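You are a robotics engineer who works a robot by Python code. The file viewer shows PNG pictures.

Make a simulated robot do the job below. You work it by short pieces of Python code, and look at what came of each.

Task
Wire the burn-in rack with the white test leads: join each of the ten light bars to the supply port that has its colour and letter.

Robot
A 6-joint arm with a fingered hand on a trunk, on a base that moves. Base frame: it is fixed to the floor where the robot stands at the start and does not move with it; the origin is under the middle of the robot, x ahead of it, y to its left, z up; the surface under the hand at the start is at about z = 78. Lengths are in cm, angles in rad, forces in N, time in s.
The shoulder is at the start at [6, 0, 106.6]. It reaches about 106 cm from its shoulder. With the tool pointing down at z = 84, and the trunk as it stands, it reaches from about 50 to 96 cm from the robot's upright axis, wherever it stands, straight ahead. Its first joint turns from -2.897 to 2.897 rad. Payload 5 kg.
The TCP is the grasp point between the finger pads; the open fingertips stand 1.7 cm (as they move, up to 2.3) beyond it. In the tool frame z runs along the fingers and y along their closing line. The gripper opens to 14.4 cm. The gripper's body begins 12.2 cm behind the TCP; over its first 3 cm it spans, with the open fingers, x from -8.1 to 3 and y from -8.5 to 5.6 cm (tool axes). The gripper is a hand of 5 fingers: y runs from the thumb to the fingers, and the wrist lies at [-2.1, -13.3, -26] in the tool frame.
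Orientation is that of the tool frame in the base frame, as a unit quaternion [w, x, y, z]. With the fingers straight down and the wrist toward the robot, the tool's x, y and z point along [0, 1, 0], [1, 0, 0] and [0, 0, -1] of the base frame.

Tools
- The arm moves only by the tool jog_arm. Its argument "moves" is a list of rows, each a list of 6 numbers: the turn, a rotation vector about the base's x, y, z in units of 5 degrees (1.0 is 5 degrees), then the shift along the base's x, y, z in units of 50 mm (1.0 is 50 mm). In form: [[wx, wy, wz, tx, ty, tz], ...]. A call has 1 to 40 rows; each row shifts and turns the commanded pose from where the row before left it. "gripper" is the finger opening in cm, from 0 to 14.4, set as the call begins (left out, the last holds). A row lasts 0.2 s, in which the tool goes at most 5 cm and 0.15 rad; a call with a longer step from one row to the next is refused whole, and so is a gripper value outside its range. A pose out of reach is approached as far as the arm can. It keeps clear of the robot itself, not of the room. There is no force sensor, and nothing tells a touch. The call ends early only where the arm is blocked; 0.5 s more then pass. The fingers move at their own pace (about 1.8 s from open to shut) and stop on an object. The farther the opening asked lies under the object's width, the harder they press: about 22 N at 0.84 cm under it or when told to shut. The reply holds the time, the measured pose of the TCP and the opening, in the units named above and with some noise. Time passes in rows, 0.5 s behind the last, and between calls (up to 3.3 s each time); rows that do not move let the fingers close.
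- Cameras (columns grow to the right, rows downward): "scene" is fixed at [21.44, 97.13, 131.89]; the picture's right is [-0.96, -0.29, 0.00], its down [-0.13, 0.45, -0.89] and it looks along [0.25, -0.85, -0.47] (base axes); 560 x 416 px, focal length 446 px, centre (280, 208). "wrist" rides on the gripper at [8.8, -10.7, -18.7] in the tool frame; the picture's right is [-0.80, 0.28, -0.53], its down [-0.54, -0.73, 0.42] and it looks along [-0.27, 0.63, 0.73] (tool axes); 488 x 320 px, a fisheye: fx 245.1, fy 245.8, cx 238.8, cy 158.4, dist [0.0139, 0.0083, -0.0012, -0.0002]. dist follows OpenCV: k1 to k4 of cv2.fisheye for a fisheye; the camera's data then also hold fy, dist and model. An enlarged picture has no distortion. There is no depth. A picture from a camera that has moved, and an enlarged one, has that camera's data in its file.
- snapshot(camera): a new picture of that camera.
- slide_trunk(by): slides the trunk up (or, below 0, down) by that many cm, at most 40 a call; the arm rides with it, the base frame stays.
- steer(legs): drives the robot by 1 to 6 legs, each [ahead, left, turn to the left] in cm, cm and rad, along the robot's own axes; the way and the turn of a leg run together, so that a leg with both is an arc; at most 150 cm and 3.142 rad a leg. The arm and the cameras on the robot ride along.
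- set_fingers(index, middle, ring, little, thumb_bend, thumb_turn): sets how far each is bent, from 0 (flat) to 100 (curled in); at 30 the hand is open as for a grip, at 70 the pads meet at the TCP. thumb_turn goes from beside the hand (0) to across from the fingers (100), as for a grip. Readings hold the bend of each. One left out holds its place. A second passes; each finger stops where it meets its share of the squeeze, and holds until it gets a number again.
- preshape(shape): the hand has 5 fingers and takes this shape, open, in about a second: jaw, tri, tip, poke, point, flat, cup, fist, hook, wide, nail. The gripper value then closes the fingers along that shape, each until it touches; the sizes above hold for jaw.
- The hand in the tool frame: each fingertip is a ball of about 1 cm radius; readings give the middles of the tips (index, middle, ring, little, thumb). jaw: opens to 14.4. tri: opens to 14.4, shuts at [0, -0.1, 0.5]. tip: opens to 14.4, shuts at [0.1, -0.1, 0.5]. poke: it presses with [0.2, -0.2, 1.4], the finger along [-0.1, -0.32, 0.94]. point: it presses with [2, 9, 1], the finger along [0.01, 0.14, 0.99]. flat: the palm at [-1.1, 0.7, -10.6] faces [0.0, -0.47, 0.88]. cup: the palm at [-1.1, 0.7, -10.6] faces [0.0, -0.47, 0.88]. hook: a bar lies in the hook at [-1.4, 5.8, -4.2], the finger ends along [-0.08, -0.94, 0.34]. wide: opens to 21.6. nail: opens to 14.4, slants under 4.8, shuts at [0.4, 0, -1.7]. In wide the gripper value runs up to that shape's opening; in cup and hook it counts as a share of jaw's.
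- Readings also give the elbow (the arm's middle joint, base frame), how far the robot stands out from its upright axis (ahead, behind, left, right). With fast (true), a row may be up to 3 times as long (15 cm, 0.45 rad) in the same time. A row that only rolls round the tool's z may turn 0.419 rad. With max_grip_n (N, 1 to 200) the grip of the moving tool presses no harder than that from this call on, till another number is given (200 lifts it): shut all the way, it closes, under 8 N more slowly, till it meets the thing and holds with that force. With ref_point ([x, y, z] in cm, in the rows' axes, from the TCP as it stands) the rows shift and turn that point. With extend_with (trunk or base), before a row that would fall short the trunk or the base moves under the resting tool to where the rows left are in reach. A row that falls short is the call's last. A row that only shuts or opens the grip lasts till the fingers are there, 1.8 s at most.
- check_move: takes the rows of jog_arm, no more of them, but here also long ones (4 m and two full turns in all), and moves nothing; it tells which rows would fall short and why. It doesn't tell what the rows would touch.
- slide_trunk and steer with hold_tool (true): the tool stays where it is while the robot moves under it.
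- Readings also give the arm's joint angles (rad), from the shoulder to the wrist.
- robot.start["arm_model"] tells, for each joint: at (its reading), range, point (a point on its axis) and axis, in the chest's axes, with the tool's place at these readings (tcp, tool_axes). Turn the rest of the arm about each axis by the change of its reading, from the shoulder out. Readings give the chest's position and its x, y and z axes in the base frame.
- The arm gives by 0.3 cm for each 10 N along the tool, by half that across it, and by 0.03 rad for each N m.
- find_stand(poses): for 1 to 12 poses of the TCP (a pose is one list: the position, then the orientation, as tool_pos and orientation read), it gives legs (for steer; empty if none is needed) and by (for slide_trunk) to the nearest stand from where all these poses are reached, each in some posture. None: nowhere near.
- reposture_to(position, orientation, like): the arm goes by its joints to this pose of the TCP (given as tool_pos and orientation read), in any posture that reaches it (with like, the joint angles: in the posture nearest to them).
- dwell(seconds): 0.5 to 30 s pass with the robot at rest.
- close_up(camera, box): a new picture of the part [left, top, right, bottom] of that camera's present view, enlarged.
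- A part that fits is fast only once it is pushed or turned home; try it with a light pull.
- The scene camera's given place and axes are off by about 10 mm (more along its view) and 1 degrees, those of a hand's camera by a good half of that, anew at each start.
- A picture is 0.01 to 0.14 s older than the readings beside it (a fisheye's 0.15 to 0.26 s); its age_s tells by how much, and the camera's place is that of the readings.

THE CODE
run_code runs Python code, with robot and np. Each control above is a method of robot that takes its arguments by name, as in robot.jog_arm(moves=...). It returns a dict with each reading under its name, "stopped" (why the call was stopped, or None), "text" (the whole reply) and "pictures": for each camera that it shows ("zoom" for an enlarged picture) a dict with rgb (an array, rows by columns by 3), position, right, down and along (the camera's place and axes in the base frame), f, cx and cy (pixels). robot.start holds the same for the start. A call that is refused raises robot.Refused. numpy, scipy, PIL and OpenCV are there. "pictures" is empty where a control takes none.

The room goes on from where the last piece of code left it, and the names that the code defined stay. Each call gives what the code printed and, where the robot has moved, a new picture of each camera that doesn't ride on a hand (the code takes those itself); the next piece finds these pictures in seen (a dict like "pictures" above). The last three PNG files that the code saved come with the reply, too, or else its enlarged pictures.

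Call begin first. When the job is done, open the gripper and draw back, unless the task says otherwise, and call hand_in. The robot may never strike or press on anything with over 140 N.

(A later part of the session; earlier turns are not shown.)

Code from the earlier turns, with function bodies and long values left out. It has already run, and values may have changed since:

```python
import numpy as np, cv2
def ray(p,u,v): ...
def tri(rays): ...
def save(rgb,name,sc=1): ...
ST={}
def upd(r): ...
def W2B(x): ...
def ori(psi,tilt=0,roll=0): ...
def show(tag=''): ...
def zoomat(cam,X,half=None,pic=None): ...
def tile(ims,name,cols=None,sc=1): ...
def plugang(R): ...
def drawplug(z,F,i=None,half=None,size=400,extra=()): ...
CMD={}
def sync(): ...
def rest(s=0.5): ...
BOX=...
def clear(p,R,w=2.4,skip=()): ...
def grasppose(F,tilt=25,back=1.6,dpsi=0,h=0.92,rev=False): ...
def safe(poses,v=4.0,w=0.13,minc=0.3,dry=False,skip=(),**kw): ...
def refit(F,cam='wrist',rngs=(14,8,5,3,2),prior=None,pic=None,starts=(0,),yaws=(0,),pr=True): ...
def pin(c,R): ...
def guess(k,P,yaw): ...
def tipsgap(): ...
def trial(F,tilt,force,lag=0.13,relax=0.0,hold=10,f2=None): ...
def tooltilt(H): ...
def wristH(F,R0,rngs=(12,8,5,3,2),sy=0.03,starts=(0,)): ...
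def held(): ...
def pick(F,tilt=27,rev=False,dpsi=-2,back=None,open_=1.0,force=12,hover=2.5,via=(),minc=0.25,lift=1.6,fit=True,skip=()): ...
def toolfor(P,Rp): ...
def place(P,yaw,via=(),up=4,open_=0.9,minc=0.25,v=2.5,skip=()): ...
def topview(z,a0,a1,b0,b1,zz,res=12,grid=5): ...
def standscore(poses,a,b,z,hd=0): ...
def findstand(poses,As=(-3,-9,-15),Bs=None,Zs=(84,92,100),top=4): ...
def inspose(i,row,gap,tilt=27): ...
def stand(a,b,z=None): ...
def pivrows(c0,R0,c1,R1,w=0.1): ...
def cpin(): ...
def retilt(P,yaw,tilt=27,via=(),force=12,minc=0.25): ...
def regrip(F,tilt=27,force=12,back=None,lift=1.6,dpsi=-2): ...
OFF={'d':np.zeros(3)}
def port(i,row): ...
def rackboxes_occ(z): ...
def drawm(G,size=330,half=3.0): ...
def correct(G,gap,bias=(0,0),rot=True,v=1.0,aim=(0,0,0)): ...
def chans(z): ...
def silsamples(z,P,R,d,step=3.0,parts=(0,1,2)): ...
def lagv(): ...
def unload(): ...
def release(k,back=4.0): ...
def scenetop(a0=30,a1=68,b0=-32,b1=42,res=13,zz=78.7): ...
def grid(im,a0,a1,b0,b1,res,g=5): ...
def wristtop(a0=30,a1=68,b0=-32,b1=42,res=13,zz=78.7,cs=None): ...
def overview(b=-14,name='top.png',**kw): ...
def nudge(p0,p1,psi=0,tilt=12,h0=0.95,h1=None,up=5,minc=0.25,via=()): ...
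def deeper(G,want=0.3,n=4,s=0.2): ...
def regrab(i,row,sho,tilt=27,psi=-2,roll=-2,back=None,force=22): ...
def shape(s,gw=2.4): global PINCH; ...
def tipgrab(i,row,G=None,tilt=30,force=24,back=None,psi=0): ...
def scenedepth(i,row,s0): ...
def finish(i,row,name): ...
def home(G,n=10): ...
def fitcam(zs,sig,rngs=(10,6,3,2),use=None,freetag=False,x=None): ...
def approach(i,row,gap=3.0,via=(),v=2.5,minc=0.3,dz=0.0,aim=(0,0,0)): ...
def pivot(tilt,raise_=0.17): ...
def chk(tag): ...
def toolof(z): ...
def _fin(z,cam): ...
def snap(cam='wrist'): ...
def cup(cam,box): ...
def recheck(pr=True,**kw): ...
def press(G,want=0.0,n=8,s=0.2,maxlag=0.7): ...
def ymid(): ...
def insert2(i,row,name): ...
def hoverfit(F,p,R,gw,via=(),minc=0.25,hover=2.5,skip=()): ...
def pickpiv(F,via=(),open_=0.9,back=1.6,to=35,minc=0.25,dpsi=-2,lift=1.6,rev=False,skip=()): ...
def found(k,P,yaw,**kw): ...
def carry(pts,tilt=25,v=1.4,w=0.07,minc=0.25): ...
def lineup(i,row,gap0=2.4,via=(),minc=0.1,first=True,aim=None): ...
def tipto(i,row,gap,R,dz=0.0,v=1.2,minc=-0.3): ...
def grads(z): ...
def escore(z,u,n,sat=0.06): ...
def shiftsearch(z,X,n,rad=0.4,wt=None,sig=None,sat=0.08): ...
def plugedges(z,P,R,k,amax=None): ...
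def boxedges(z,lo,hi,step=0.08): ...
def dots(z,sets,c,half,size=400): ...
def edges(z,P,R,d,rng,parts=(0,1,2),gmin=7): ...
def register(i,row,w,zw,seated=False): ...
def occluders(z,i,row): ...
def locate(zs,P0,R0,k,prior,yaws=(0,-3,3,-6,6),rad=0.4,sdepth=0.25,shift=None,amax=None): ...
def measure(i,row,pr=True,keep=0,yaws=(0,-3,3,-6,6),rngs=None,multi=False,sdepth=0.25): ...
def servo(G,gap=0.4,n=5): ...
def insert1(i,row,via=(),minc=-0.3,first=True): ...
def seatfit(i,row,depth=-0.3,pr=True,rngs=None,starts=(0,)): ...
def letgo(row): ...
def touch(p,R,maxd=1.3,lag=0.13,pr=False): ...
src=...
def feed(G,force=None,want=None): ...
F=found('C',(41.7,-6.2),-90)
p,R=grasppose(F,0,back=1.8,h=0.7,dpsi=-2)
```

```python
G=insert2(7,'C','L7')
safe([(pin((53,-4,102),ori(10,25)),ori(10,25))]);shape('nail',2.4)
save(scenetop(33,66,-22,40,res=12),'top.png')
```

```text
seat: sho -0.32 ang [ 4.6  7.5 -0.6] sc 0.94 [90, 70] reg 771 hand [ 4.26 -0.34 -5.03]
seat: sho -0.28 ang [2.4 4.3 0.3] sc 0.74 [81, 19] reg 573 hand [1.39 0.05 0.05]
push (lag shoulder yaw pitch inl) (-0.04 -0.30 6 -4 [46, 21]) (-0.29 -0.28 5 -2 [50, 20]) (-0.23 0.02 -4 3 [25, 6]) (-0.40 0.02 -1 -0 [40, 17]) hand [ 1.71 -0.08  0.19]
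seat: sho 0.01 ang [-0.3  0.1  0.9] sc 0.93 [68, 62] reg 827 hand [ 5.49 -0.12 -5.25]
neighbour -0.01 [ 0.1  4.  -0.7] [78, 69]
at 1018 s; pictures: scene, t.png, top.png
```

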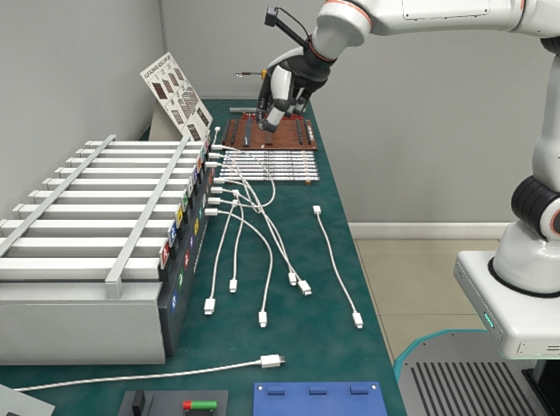

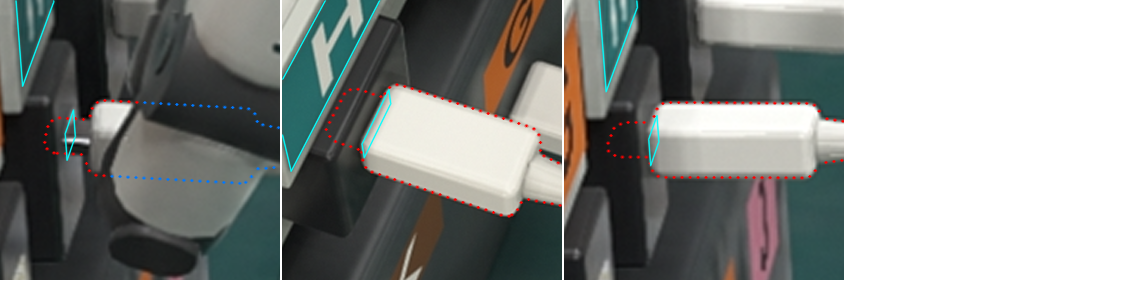

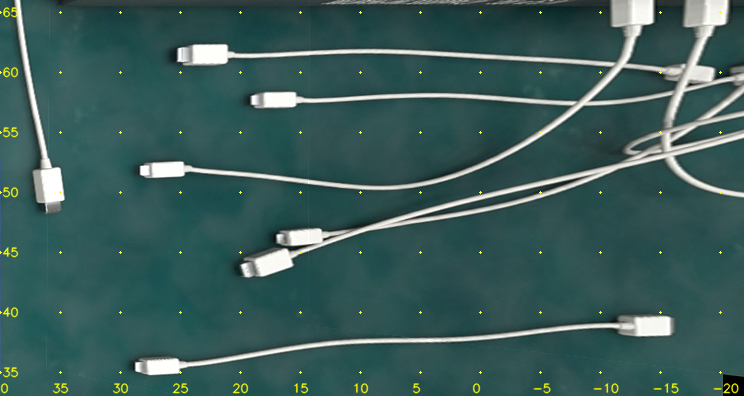

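```python
F=found('A',(43.8,19.0),110,yaws=(0,-8,8))
G=pickpiv(F,to=0,back=0.75,via=[(pin((47,14,90),ori(80,0)),ori(80,0))],lift=1.0)
F=place((41.3,16.8),113,up=2.5)
G=pick(F,tilt=26,dpsi=-2,open_=0.9)
G=carry([((43,14,86),None),((49,8,90),55),((56,2.5,86),15)],tilt=25)
G=measure(5,'A');G=insert1(5,'A')
```

```text
A scene [43.74 19.3  78.95] [108.8   0.   -0. ] inl [89] [147] [0.57]
A wrist [44.07 19.37 78.95] [108.6  -0.   -0. ] inl [91] [201] [0.72]
touch (h,lag) [(0.76, 0.18), (0.64, 0.17), (0.66, 0.3)]
in hand [ 0.48 -0.07 -0.22] [-0.4  0.9 -0.1] inl [112] w 1.06
in hand [ 0.47 -0.09 -0.27] [-0.6  0.5  0.4] inl [87] w 1.03
A wrist [41.39 16.9  78.95] [114.1  -0.    0. ] inl [137] [215] [0.23]
touch (h,lag) [(0.98, 0.24), (0.96, 0.33), (0.96, 0.44)]
in hand [ 1.44  0.09 -0.47] [  5.1 -25.3   1.5] inl [146] w 1.01
in hand [ 1.48  0.08 -0.85] [  0.8 -24.5  -0.6] inl [133] w 0.86
tip [-6.98  1.35  1.9 ] ang [15. -1. -2.] sc (0.89, 0.85) [102, 31] reg 543 [-0.07  0.03 -0.04] hand [ 1.49  0.17 -0.69] w 0.86
tip [-1.5   0.22  0.35] ang [ 3.  1. -3.] sc (0.7, 0.88) [114, 41] reg 546 [-0.11  0.1  -0.08] hand [ 1.47  0.21 -0.66] w 0.93
tip [-0.45 -0.02  0.01] ang [ 3.  1. -3.] sc (0.84, 0.65) [112, 32] reg 528 [-0.08 -0.03  0.1 ] hand [ 1.42  0.22 -0.61] w 0.94
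feed (-0.17 tip[0.15 0.11 0.02] [ 7.  3. -2.] 1.40 (0.82, 0.54)) (-0.22 tip[0.27 0.07 0.02] [ 6.  3. -1.] 1.35 (0.85, 0.56)) (-0.26 tip[0.37 0.03 0.  ] [ 7.  3. -1.] 1.34 (0.78, 0.53)) w 0.77
at 1065 s; pictures: scene, t.png
```

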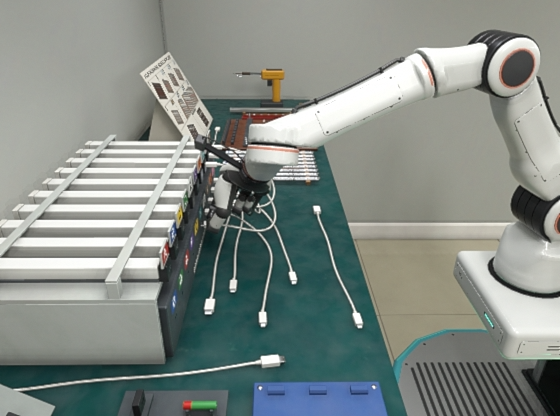

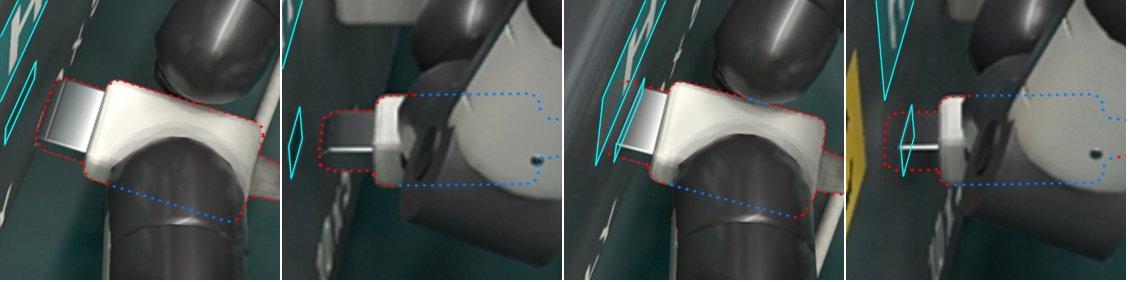

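```python
G=insert2(5,'A','L7')
safe([(pin((52,4,100),ori(10,25)),ori(10,25))]);shape('nail',2.2)
save(scenetop(33,66,-22,40,res=10),'top.png')
```

```text
seat: sho -0.5 ang [ 7.   3.  -0.8] sc 0.93 [81, 92] reg 705 hand [ 4.28 -0.32 -4.96]
seat: sho -0.49 ang [ 5.9  1.7 -0.5] sc 0.8 [118, 23] reg 513 hand [ 1.42 -0.08 -0.15]
push (lag shoulder yaw pitch inl) (-0.19 -0.50 3 0 [56, 36]) (-0.37 -0.45 2 0 [58, 34]) (-0.60 -0.39 1 0 [53, 24]) (-0.33 0.02 1 1 [50, 25]) (-0.52 0.03 -0 -0 [46, 22]) hand [ 1.6   0.01 -0.04]
seat: sho 0.02 ang [-0.  -0.  -0.4] sc 0.98 [85, 81] reg 728 hand [ 5.28 -0.13 -5.53]
neighbour -0.0 [ 0.9  2.1 -2.7] [76, 73]
at 1095 s; pictures: scene, t.png, top.png
```

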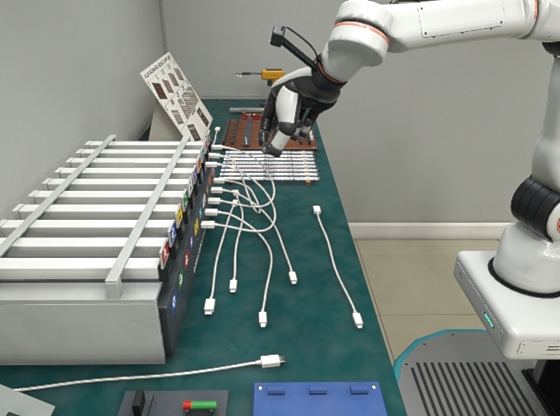

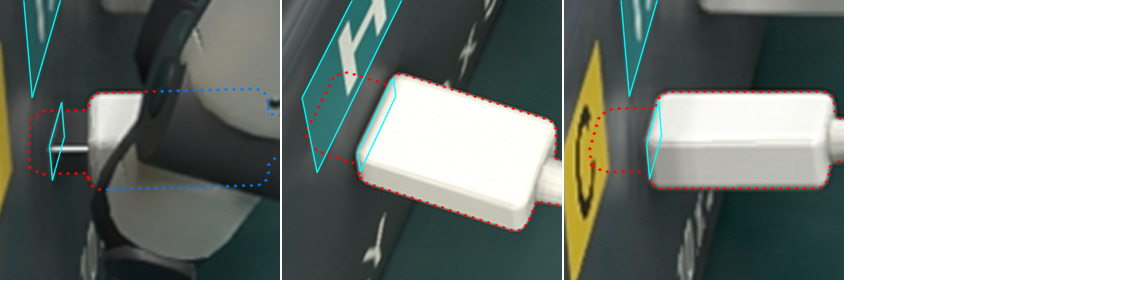

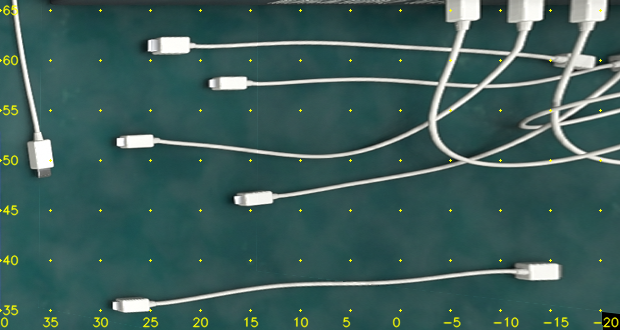

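```python
stand(-10,8,88)
F=found('C',(46.2,15.8),100,yaws=(0,-6,6))
G=pickpiv(F,to=0,back=1.75,via=[(pin((48,14,90),ori(80,0)),ori(80,0))])
G=carry([((47,12,85),None),((51,5,91),55),((55.5,-2.5,93.5),12)],tilt=0)
G=measure(6,'C');save(zoomat('scene',[54,-3,86],half=55)['rgb'],'z.png');G=insert1(6,'C')
```

```text
chest [-9.9  8.3 88.2]
 t 1097.4 p [ 52.23   4.   100.28] ang [10.2 24.7 -0.1] w 2.03 J [-0.16 -0.1   1.78 -1.1   1.34  1.53] stop None
C scene [46.06 16.11 78.9 ] [95.8  0.  -0. ] inl [92] [111] [0.69]
C wrist [46.34 16.18 78.9 ] [95.9 -0.   0. ] inl [120] [177] [0.32]
touch (h,lag) [(0.62, 0.15), (0.59, 0.23), (0.6, 0.35)]
in hand [ 1.63 -0.05 -0.16] [ 2.1 -0.5 -0.7] inl [109] w 0.91
in hand [ 1.63 -0.02 -0.22] [ 2.5 -0.7 -0.5] inl [116] w 0.79
in hand [ 1.65 -0.06 -0.38] [ 6.4  4.9 -0.4] inl [70] w 0.68
tip [-7.84  1.93  0.58] ang [16.  3.  2.] sc (0.83, 0.6) [74, 22] reg 565 [-0.17 -0.06 -0.13] hand [ 1.75  0.14 -0.09] w 0.68
tip [-1.82 -0.07  0.08] ang [1. 1. 0.] sc (0.79, 0.63) [68, 17] reg 0.79 [-0.33 -0.13 -0.01] hand [ 1.78  0.16 -0.05] w 0.68
tip [-0.44 -0.03 -0.07] ang [1. 1. 0.] sc (0.72, 0.69) [46, 19] reg 0.85 [-0.45  0.03 -0.09] hand [ 1.79  0.16 -0.04] w 0.68
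tip [-0.44 -0.03  0.02] ang [ 1. -0.  0.] sc (0.69, 0.66) [41, 24] reg 0.91 [-0.26 -0.03 -0.13] hand [ 1.78  0.18 -0.01] w 0.68
feed (-0.09 tip[ 0.18  0.   -0.05] [5. 1. 0.] 1.62 (0.59, 0.68)) (-0.33 tip[0.26 0.11 0.07] [5. 1. 0.] 1.54 (0.65, 0.66)) (-0.12 tip[ 0.51 -0.    0.04] [3. 1. 0.] 1.50 (0.66, 0.67)) w 0.54
at 1127 s; pictures: scene, z.png, t.png
```

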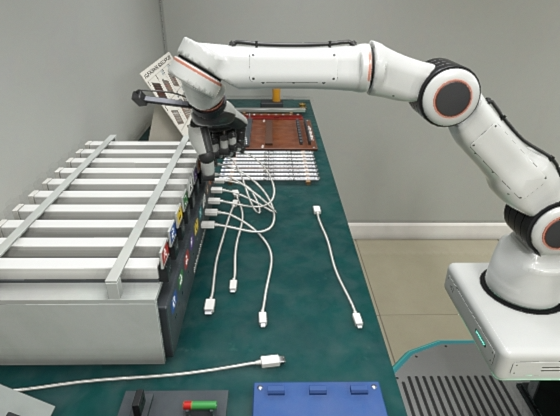

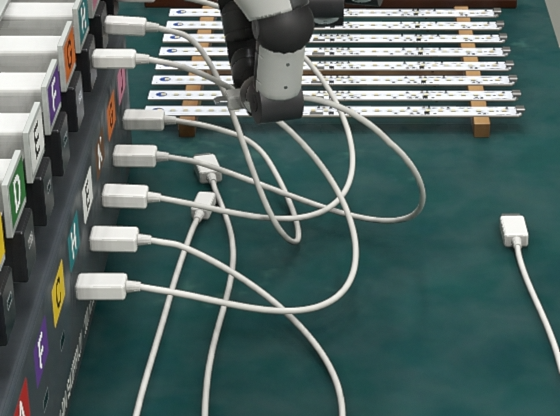

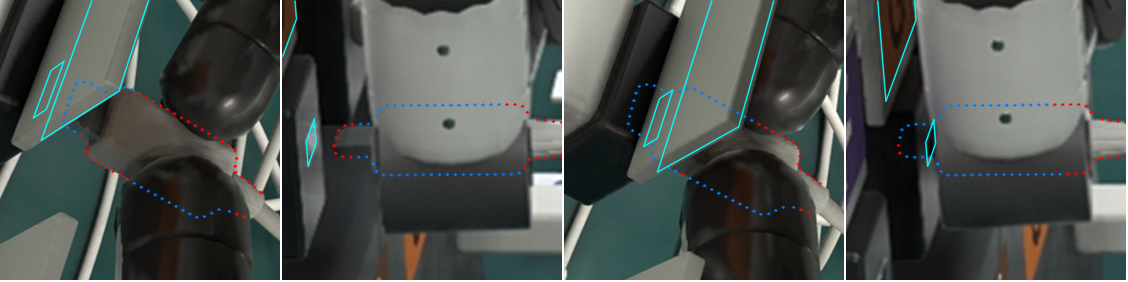

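```python
G=insert2(6,'C','L5')
safe([(pin((52,4,102),ori(10,25)),ori(10,25))]);shape('nail',2.5)
save(scenetop(33,66,-22,40,res=10),'top.png')
```

```text
seat: sho -0.04 ang [3.1 3.  1. ] sc 0.9 [71, 70] reg 715 hand [ 4.31 -0.26 -4.54]
seat: sho -0.02 ang [ 3.2  3.1 -0.9] sc 0.78 [103, 16] reg 522 hand [1.57 0.03 0.17]
push (lag shoulder yaw pitch inl) (-0.03 -0.02 1 -1 [42, 11]) (-0.16 -0.03 0 -4 [52, 18]) (-0.29 -0.02 -0 -2 [46, 14]) (-0.38 -0.02 1 -1 [45, 15]) hand [1.5  0.08 0.22]
seat: sho -0.02 ang [2.9 0.8 0.5] sc 0.92 [77, 68] reg 747 hand [ 5.37 -0.18 -5.32]
neighbour 0.01 [ 0.1  0.4 -0.3] [75, 69]
at 1157 s; pictures: scene, t.png, top.png
```

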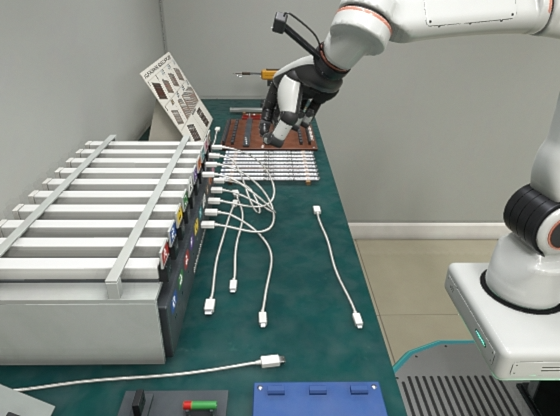

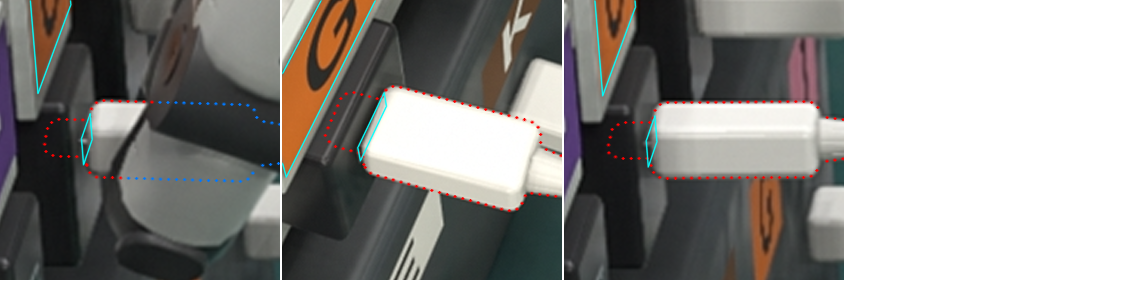

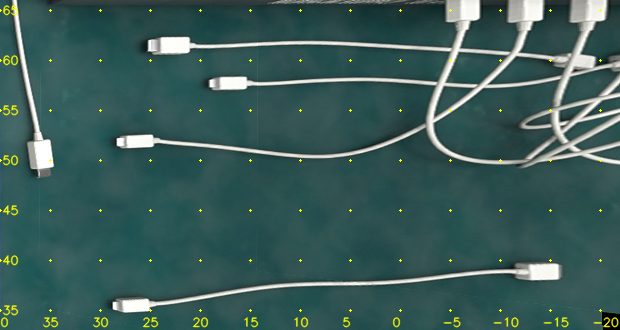

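```python
nudge((63.9,22.9),(60.1,22.9),tilt=20,via=[(pin((58,20,92),ori(0,20)),ori(0,20))],minc=0.1)
safe([(pin((55,21,88),ori(70,20)),ori(70,20))],gripper=2.4);rest()
F=refit(guess('A',(58.2,24.5),95),starts=(-0.5,0.3),yaws=(0,-10,10),rngs=(30,14,8,5,3,2))
for d in(-2,-10,-15): print(d,clear(*grasppose(F,26,back=1.55,h=0.75,dpsi=d),2.4))
save(scenetop(45,66,5,40,res=12),'top.png')
```

```text
nudge lag [ 0.09 -0.14 -0.08] [ 0.19  0.02 -0.09]
A wrist [58.06 24.04 78.95] [98.9 -0.   0. ] inl [150] [164] [0.28]
-2 (-0.31, 'rack')
-10 (-0.15, 'rack')
-15 (0.01, 'rack')
at 1167 s; pictures: scene, top.png
```

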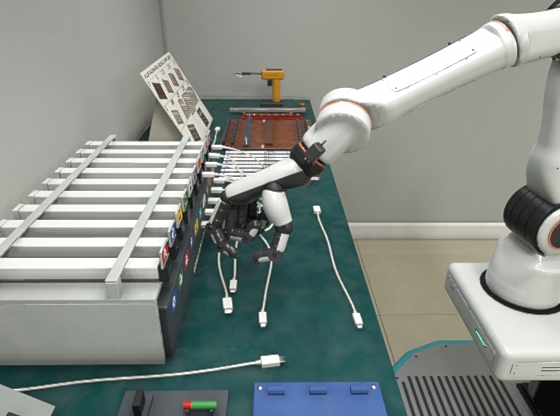

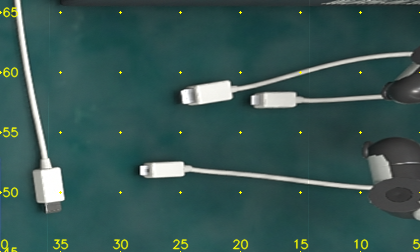

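```python
nudge((61.0,22.2),(58.8,22.2),tilt=20,via=[(pin((58,21,88),ori(20,20)),ori(20,20))],minc=0.1)
safe([(pin((55,21,88),ori(70,20)),ori(70,20))],gripper=2.4);rest()
F=refit(guess('A',(56.9,24.0),98),starts=(-0.5,0.3),yaws=(0,-10,10),rngs=(30,14,8,5,3,2))
for d in(-2,-8): print(d,clear(*grasppose(F,26,back=1.55,h=0.75,dpsi=d),2.4),safe([grasppose(F,26,back=1.55,h=0.75,dpsi=d)],dry=True))
stand(-12,12,82)
G=pick(F,tilt=26,dpsi=-7,open_=0.8,minc=0.2)
save(drawplug(G['z'],G,size=260),'t.png')
```

```text
nudge lag [ 0.24  0.   -0.02] [ 0.1   0.02 -0.06]
A wrist [56.77 23.85 78.95] [109.6   0.   -0. ] inl [130] [164] [0.54]
-2 (-0.16, 'rack') ((-0.16, 'rack'), 0.58, np.float64(0.45))
-8 (0.66, 'rack') ((0.73, 'rack'), 0.58, np.float64(0.44))
chest [-11.9  11.8  82.2]
 t 1179.6 p [55.11 21.26 86.26] ang [69.8 20.1  0.3] w 2.21 J [-0.08  0.02  1.83 -0.18  0.67  0.39] stop None
A wrist [56.72 23.65 78.95] [109.6   0.    0. ] inl [137] [216] [0.24]
touch (h,lag) [(0.72, -0.02), (0.7, 0.07), (0.8, 0.28)]
in hand [ 1.57  0.11 -0.28] [  6.8 -25.3   2. ] inl [137] w 1.06
at 1190 s; pictures: scene, t.png
```

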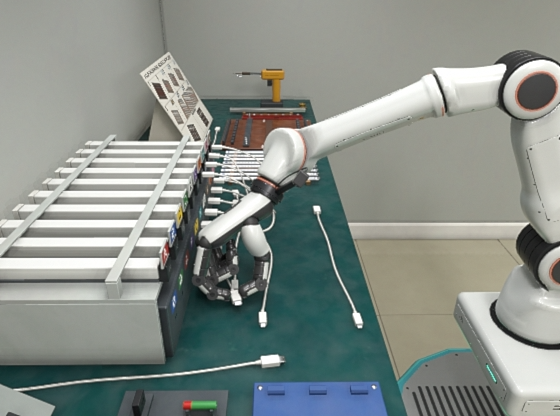

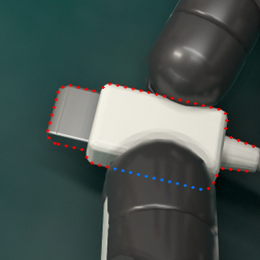

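```python
G=carry([((56.5,27,84),95),((57,35,92),90),((57.5,37,101),90)],tilt=26,v=1.0)
save(snap('scene')['rgb'][130:340,130:360],'z.png',1.5)
r=upd(robot.slide_trunk(by=24));sync();R=CMD['R'];safe([(pin((45.3,38.5,125),R),R)],v=0.8);rest(3);G=recheck()
X=np.array([45,30.5,87]);z=zoomat('scene',X);z2=zoomat('wrist',X);tile([z['rgb'],z2['rgb']],'t.png',sc=0.6)
```

```text
in hand [ 1.61  0.12 -0.3 ] [  4.7 -23.5   1.1] inl [142] w 0.97
in hand [ 1.59  0.08 -0.73] [ -1.8 -15.   -1.3] inl [121] w 0.84
at 1208 s; pictures: scene, z.png, t.png
```

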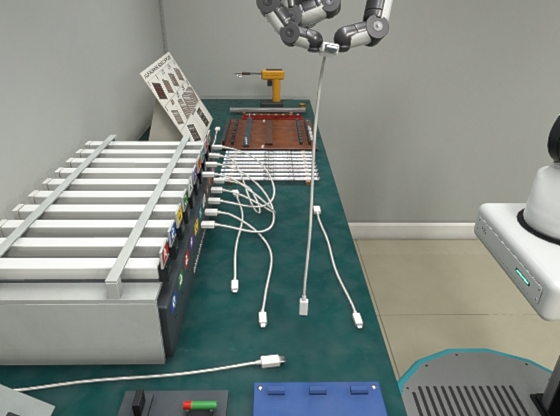

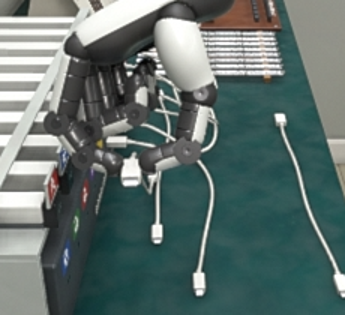

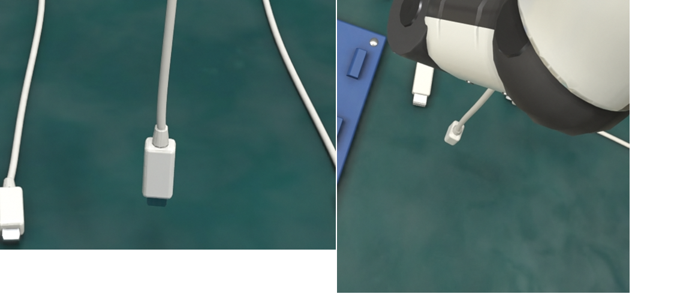

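```python
T,e=tri([ray(z,156/0.6,205/0.6),ray(z2,(449-337)/0.6,141/0.6)]);print(T,e)
drop=6.8;c=cpin();R=CMD['R']
safe([(pin(c+[0,0,-drop+0.3],R),R),(pin(c+[0,-2,-drop-0.3],R),R),(pin(c+[0,-7,-drop-3],R),R),(pin(c+[0.5,-12,-drop-9],R),R)],v=0.8)
r=upd(robot.slide_trunk(by=-19,hold_tool=True));sync()
G=carry([((47,19,100),None),((50,12,91),55),((55,8.5,86),15)],tilt=25)
G=measure(4,'A');tile([scenetop(33,66,-2,40,res=9)]+drawm(G,280,2.4),'top.png')
```

```text
[45.555 32.696 84.604] [0.008030619544020266, 0.008030619544011814]
in hand [ 1.69  0.12 -0.77] [  0.  -17.7  -2.1] inl [142] w 0.79
tip [-7.87  1.53  2.22] ang [14.  6. -3.] sc (0.92, 0.76) [102, 29] reg 541 [-0.08  0.09 -0.06] hand [ 1.72  0.23 -0.57] w 0.79
at 1225 s; pictures: scene, top.png
```

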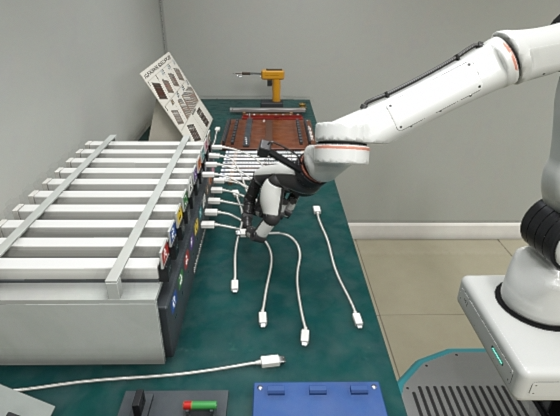

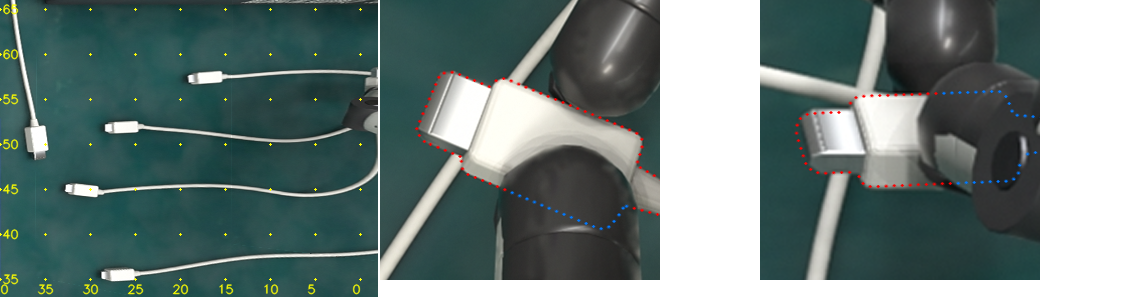

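```python
src=open('lib20.py').read().replace("if 15<t2<24: t2=min(24,t+5)","if 15<t2<24: t2=min(24,t+(5 if row=='C' else 2.5))");open('lib20.py','w').write(src);exec(src)
G=insert1(4,'A')
```

```text
tip [-1.75 -0.1   0.19] ang [ 1.  5. -1.] sc (0.75, 0.84) [118, 35] reg 533 [-0.21 -0.05 -0.02] hand [ 1.7   0.17 -0.6 ] w 0.79
tip [-0.41  0.06 -0.07] ang [ 3.  5. -1.] sc (0.89, 0.61) [101, 24] reg 509 [-0.06 -0.12 -0.17] hand [ 1.69  0.19 -0.59] w 0.79
tip [-0.43  0.04 -0.05] ang [ 3.  5. -0.] sc (0.87, 0.53) [92, 19] reg 512 [-0.06 -0.01 -0.23] hand [ 1.69  0.21 -0.55] w 0.79
feed (-0.09 tip[0.28 0.04 0.03] [ 6.  7. -1.] 1.62 (0.88, 0.62)) (-0.00 tip[0.32 0.03 0.  ] [ 7.  8. -1.] 1.42 (0.89, 0.55)) (-0.12 tip[0.41 0.05 0.01] [ 6.  8. -1.] 1.32 (0.86, 0.51)) w 0.69
at 1235 s; pictures: scene, t.png
```

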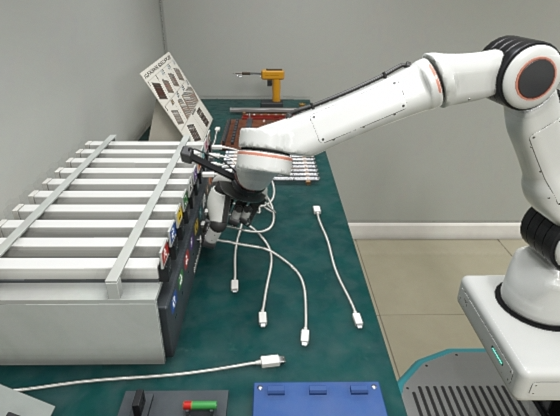

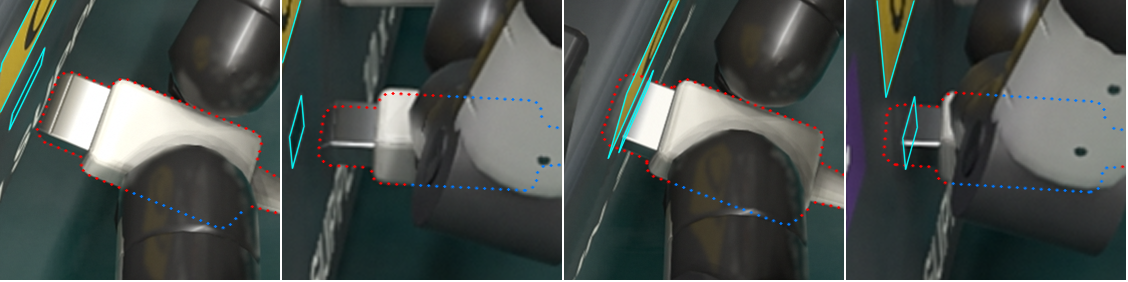

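```python
G=insert2(4,'A','L1')
```

```text
seat: sho -0.51 ang [ 4.2  5.8 -1.5] sc 0.93 [81, 75] reg 783 hand [ 4.18 -0.08 -5.05]
seat: sho -0.5 ang [3.8 5.1 0.2] sc 0.85 [114, 37] reg 613 hand [ 1.73 -0.06  0.03]
push (lag shoulder yaw pitch inl) (-0.22 -0.49 2 -0 [66, 27]) (-0.37 -0.44 2 0 [56, 28]) (-0.44 -0.13 1 1 [49, 27]) (-0.44 0.03 0 2 [53, 20]) (-0.54 0.03 0 1 [51, 24]) hand [1.61 0.05 0.1 ]
seat: sho 0.01 ang [ 0.1  0.8 -1.1] sc 0.93 [90, 89] reg 842 hand [ 5.28  0.04 -5.43]
neighbour 0.0 [ 0.2  3.  -1.8] [81, 74]
at 1259 s; pictures: scene, t.png
```

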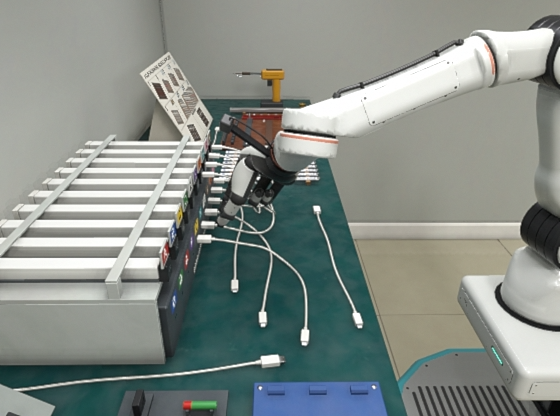

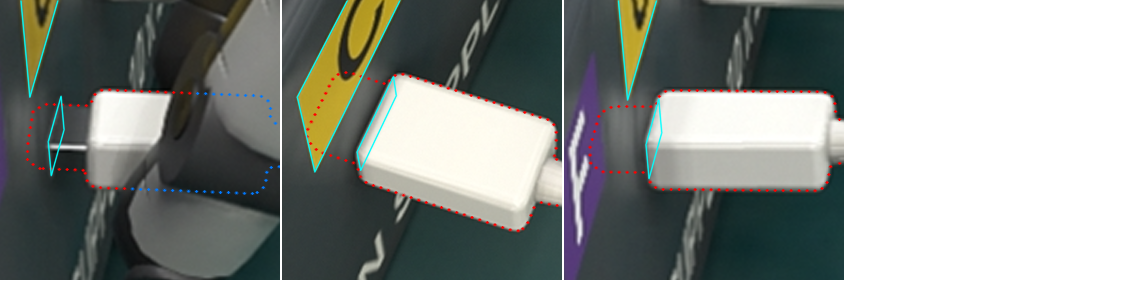

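```python
safe([(pin((52,10,102),ori(10,25)),ori(10,25))]);shape('nail',2.2);save(scenetop(33,66,-30,40,res=10),'top.png')
import inspect
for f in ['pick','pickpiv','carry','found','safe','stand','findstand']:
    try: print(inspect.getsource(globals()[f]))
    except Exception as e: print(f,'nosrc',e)
```

```text
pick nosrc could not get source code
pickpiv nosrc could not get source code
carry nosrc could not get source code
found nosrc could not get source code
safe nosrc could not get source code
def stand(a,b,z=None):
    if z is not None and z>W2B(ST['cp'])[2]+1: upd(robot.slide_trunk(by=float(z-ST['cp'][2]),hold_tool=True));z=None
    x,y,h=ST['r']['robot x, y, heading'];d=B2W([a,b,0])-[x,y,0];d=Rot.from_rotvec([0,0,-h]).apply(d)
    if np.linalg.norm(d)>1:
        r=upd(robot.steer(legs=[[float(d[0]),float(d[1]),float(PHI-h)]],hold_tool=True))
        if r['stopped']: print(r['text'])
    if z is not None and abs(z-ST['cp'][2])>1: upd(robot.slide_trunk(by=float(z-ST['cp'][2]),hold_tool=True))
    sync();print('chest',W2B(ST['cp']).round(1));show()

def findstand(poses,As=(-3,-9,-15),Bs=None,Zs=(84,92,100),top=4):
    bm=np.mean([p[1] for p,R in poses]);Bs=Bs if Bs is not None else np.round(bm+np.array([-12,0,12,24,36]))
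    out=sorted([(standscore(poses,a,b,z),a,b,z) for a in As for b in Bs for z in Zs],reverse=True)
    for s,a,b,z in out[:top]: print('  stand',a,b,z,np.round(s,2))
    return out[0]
at 1264 s; pictures: scene, top.png
```

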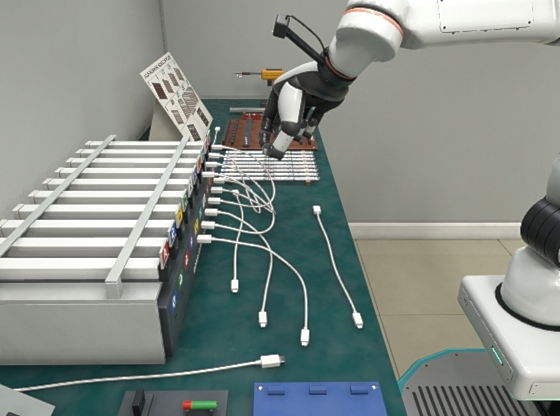

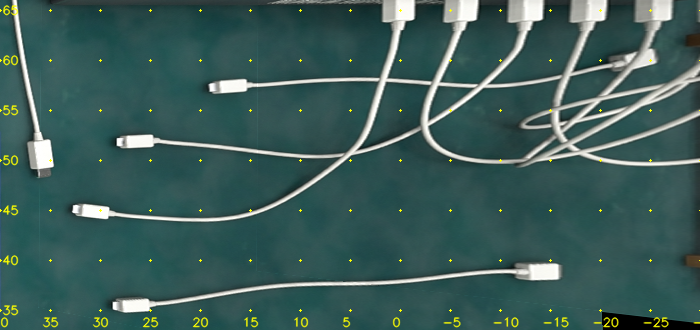

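```python
import glob,re
src={}
for fn in sorted(glob.glob('lib*.py'),key=lambda s:int(re.findall(r'\d+',s)[0])):
    t=open(fn).read()
    for m in re.finditer(r'^def (\w+)\(.*?(?=^\S|\Z)',t,re.S|re.M): src[m.group(1)]=(fn,m.group(0))
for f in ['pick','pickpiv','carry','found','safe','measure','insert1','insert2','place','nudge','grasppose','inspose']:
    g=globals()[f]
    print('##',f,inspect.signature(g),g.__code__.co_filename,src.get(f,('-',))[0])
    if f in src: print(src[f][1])
```

```text
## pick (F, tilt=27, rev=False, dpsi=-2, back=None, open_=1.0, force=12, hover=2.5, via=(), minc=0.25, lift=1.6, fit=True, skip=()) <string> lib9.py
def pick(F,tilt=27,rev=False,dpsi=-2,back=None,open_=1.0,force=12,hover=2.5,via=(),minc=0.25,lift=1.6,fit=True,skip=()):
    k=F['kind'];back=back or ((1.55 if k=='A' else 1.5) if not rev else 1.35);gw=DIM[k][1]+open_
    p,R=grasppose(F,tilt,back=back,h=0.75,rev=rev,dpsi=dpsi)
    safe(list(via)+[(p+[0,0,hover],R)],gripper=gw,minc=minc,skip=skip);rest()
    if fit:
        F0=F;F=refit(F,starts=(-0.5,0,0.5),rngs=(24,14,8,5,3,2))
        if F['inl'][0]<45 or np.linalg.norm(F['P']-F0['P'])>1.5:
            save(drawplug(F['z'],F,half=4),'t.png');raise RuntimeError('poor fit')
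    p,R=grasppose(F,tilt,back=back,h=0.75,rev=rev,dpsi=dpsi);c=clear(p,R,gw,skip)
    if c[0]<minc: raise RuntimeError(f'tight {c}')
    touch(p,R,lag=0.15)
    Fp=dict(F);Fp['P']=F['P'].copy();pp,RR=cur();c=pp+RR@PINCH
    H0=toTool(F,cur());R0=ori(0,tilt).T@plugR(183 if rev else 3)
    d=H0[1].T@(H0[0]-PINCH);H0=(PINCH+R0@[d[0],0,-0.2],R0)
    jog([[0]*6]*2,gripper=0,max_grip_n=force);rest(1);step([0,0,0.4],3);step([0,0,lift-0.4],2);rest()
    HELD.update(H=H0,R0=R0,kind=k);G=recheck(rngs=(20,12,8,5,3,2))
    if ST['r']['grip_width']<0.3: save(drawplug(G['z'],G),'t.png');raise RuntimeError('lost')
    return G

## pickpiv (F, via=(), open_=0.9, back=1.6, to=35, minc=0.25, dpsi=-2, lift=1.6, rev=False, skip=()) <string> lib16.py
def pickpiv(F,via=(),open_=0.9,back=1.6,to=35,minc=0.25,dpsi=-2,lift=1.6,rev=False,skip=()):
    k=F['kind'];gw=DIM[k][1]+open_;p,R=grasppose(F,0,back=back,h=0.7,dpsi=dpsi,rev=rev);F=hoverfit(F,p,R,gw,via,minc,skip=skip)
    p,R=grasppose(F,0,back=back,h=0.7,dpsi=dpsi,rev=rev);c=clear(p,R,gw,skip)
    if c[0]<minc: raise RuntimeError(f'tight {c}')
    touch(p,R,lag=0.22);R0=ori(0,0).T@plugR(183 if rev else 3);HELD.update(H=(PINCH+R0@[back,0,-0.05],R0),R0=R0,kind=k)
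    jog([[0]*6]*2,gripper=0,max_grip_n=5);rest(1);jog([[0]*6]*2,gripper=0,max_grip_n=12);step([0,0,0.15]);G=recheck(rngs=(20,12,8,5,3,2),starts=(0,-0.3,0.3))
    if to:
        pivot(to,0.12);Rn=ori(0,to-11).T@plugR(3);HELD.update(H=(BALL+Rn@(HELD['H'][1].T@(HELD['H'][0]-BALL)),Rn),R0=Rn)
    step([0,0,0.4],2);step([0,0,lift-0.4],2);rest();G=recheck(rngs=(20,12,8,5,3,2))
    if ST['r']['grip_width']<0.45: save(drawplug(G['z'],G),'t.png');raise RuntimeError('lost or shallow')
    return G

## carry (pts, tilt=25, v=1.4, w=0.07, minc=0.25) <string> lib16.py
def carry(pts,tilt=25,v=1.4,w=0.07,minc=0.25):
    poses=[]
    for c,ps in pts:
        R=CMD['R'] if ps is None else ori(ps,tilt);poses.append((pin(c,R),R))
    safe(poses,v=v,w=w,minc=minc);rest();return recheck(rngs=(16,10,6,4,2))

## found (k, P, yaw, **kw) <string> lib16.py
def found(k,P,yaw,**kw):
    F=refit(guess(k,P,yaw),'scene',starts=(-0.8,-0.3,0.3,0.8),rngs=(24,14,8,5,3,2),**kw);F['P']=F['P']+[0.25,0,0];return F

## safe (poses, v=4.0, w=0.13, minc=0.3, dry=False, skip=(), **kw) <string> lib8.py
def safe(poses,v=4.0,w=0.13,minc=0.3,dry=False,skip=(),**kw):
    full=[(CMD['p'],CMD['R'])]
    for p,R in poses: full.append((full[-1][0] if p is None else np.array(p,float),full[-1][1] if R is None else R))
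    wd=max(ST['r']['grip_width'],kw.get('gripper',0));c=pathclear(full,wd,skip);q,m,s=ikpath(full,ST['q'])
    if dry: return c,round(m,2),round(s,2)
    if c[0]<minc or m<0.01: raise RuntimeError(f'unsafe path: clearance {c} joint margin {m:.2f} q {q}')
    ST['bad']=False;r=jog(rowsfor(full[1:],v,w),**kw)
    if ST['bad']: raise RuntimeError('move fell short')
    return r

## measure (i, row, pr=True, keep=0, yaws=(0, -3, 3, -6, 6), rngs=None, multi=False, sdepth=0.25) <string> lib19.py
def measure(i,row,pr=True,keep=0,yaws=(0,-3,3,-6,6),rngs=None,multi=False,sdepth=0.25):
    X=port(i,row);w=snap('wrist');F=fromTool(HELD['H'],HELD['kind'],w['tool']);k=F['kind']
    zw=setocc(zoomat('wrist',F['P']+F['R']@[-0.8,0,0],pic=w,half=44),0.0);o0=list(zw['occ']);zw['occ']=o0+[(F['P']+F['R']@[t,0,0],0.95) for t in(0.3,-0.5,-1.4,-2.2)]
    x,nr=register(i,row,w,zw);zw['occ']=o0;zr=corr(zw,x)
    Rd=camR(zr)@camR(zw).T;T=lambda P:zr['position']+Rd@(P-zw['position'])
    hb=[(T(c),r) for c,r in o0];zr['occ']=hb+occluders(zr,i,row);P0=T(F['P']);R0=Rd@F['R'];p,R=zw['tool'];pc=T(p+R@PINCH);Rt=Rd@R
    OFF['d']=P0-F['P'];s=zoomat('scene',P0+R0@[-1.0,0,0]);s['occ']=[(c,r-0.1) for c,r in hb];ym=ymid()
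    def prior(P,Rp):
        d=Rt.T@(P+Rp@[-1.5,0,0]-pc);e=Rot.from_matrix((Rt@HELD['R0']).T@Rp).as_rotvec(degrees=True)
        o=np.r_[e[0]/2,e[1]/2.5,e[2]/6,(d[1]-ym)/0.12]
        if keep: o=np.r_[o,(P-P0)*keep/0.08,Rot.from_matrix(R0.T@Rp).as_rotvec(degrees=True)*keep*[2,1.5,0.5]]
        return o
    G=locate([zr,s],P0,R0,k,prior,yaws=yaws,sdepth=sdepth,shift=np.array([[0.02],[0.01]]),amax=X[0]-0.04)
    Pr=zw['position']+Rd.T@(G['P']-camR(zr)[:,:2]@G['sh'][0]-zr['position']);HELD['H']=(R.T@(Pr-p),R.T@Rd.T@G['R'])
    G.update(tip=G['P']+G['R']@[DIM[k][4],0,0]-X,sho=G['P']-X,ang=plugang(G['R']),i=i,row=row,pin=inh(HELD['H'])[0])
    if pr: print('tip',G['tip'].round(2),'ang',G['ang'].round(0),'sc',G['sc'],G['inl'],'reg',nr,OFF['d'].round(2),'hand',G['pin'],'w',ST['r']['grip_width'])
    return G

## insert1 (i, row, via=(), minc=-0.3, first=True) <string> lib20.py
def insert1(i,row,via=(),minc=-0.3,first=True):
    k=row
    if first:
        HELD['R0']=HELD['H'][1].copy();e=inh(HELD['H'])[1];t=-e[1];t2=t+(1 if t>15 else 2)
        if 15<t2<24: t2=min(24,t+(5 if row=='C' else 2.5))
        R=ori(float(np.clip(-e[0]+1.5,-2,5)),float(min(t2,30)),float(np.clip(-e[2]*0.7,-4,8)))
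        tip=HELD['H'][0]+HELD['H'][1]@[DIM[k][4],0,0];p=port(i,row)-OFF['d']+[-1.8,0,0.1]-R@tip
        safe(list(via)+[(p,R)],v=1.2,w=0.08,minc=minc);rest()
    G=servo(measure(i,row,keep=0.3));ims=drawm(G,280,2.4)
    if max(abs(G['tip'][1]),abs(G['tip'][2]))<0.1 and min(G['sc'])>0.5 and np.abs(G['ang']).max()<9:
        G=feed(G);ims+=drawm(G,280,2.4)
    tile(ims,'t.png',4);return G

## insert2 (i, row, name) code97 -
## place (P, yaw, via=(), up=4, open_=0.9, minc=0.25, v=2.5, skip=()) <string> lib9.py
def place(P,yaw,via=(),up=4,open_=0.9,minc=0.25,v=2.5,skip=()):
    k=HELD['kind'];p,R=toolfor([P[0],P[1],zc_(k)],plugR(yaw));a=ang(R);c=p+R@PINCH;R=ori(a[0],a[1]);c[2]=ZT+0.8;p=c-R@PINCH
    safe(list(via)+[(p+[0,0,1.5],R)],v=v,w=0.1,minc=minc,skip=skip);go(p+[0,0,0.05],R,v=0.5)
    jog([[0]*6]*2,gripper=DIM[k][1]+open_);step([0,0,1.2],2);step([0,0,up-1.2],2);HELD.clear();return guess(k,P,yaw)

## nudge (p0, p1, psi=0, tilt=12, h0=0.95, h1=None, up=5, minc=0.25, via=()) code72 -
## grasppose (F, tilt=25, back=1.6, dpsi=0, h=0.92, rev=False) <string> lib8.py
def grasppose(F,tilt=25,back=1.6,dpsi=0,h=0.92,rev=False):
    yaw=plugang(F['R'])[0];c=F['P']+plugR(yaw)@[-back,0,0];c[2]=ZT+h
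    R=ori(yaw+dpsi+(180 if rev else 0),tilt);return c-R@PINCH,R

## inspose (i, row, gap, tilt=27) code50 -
at 1264 s; pictures: none, as the robot has not moved
```

```python
F=found('C',(57.6,18.5),90,yaws=(0,-6,6));print(F['P'],plugang(F['R']),F['inl']);save(drawplug(F['z'],F,half=4),'t.png')
p,R=grasppose(F,0,back=1.75,h=0.7,dpsi=-2);print(clear(p,R,2.0))
R1=ori(88,0)
print(safe([(pin((54,16,95),ori(50,10)),ori(50,10)),(p+[0,0,6],R),(p,R),(pin((58,25,83),R1),R1),(pin((57,38,90),R1),R1),(pin((55,42,100),R1),R1)],dry=True))
print(W2B(ST['cp']),ST['q'])
print(BOX)
```

```text
C scene [57.24 18.64 78.9 ] [94.1  0.  -0. ] inl [97] [114] [0.72]
[57.487 18.638 78.9  ] [94.128  0.028 -0.012] [97]
(0.66, 'rack')
((0.19, 'rack'), 0.74, np.float64(0.47))
[-12.067  11.885  87.16 ] [-0.206 -0.037  0.     1.648 -1.121  1.436  1.487]
{'rack': ([65.6, -25.5, 70], [100, 35.8, 94.4]), 'tags': ([66.0, -23.2, 70], [66.5, 33.2, 96.6]), 'rail': ([68.5, -26, 70], [72, 36, 95.8]), 'tray': ([30, 41, 70], [51, 90, 80.3]), 'fix': ([52, 42, 70], [69, 90, 83]), 'plate': ([70, 42, 70], [100, 90, 97]), 'led': ([34, -75, 70], [66, -30, 80.0]), 'card': ([74, -75, 70], [100, -49.5, 112])}
at 1264 s; pictures: t.png
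```

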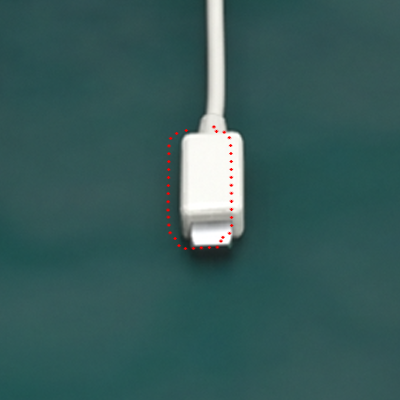

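```python
G=pickpiv(F,to=0,back=1.75,via=[(pin((53,16,95),ori(60,8)),ori(60,8))]);save(drawplug(G['z'],G),'t.png');show()
```

```text
C wrist [57.54 18.63 78.9 ] [93.9  0.   0. ] inl [120] [178] [0.35]
touch (h,lag) [(0.79, 0.21), (0.7, 0.23), (0.63, 0.27)]
in hand [ 1.64 -0.05 -0.27] [ 0.3 -1.8 -0.9] inl [103] w 0.77
in hand [ 1.66 -0.04 -0.35] [ 2.7 -1.6 -0.6] inl [113] w 0.71
 t 1278.3 p [57.75 16.59 78.96] ang [92.2  0.4  0.3] w 0.71 J [-0.04  0.25  1.8  -0.11  0.52 -0.15] stop None
at 1278 s; pictures: scene, t.png
```

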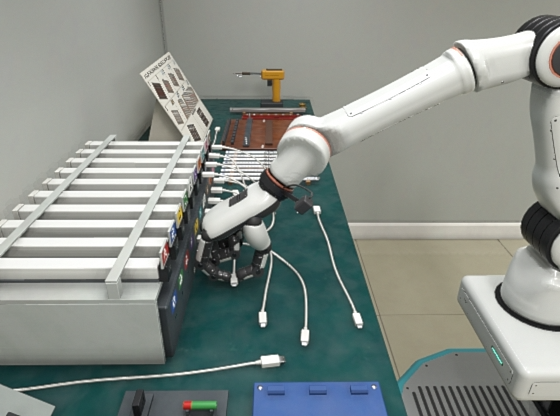

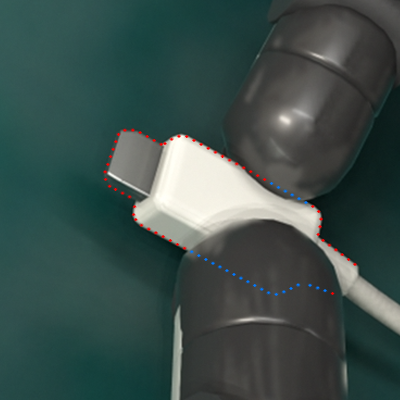

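```python
G=carry([((57.2,24,81.5),92),((57.2,31,82),92)],tilt=0,v=1.2);tile([drawplug(G['z'],G)],'t.png',1);save(scenetop(33,66,-30,40,res=10),'top.png')
```

```text
in hand [ 1.66 -0.04 -0.35] [ 2.7 -1.8 -0.5] inl [102] w 0.69
at 1282 s; pictures: scene, t.png, top.png
```

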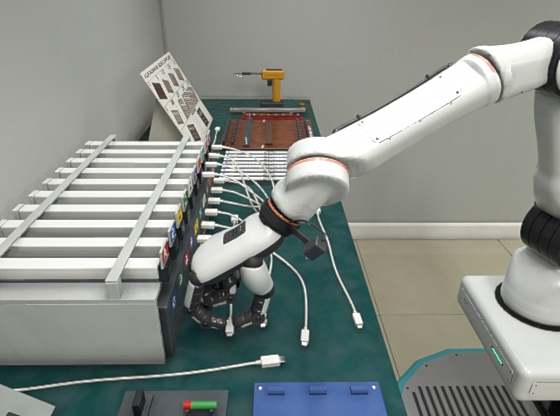

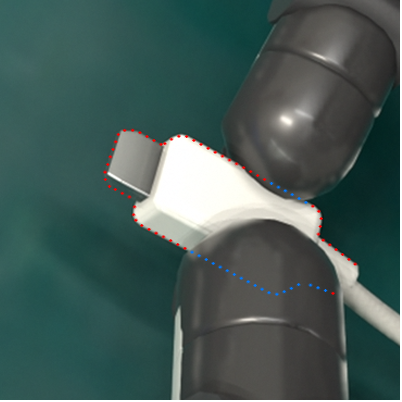

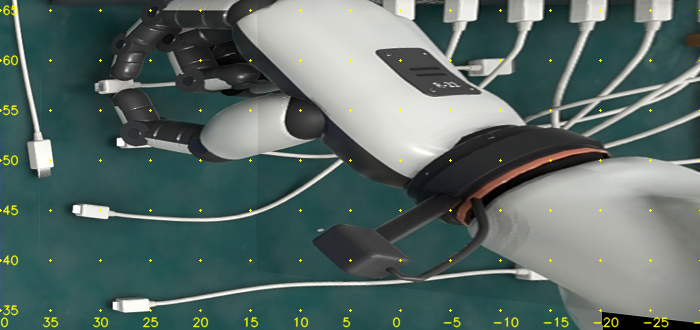

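```python
R1=ori(92,0)
pts=[((57,38,86),92),((56.5,46,91),92),((56,52,97),92)]
print(safe([(pin(c,R1),R1) for c,_ in pts],dry=True))
G=carry(pts,tilt=0,v=1.2);tile([drawplug(G['z'],G)],'t.png',1);save(scenetop(33,66,-30,40,res=10),'top.png')
```

```text
((1.56, 'rack'), 0.89, np.float64(0.67))
in hand [ 1.7   0.01 -0.27] [-1.  -2.2 -0.8] inl [89] w 0.74
at 1288 s; pictures: scene, t.png, top.png
```

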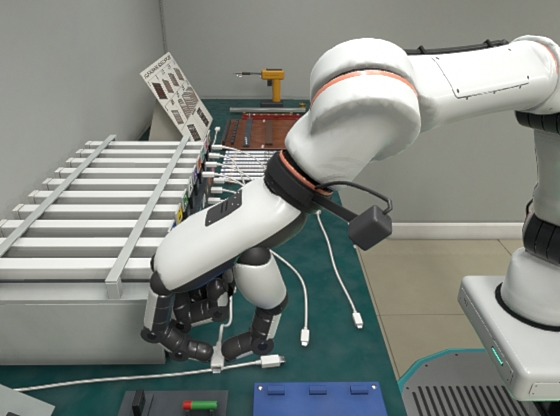

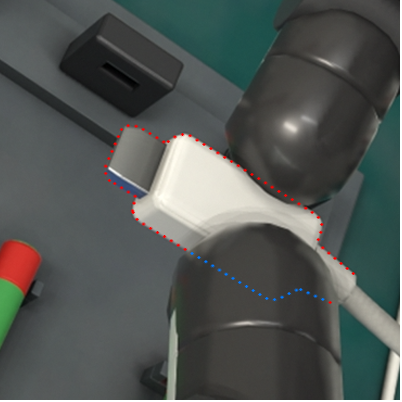

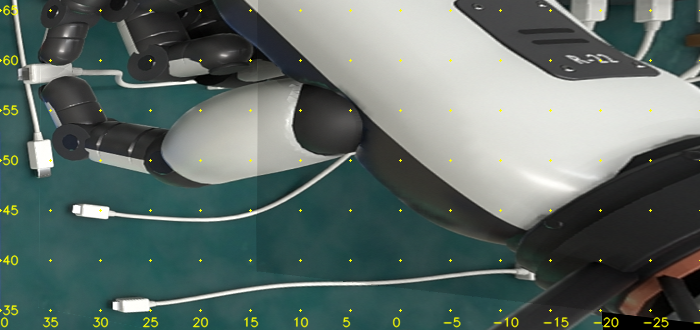

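```python
G=carry([((56.3,36,101),92)],tilt=0,v=1.2)
upd(robot.slide_trunk(by=24));sync();rest(3);show();print(cpin())
G=recheck(rngs=(16,10,6,4,2))
s=snap('scene');save(s['rgb'],'s.png')
```

```text
in hand [ 1.71  0.03 -0.25] [-0.6 -1.8 -0.9] inl [108] w 0.74
 t 1298.0 p [ 56.59  35.76 123.19] ang [92.2  0.4  0.3] w 0.74 J [-0.4   0.25  1.28 -0.57  1.18  0.11] stop None
[ 56.664  35.981 124.832]
in hand [ 1.69 -0.03 -0.33] [ 1.4  1.5 -0.4] inl [56] w 0.74
at 1300 s; pictures: scene, s.png
```

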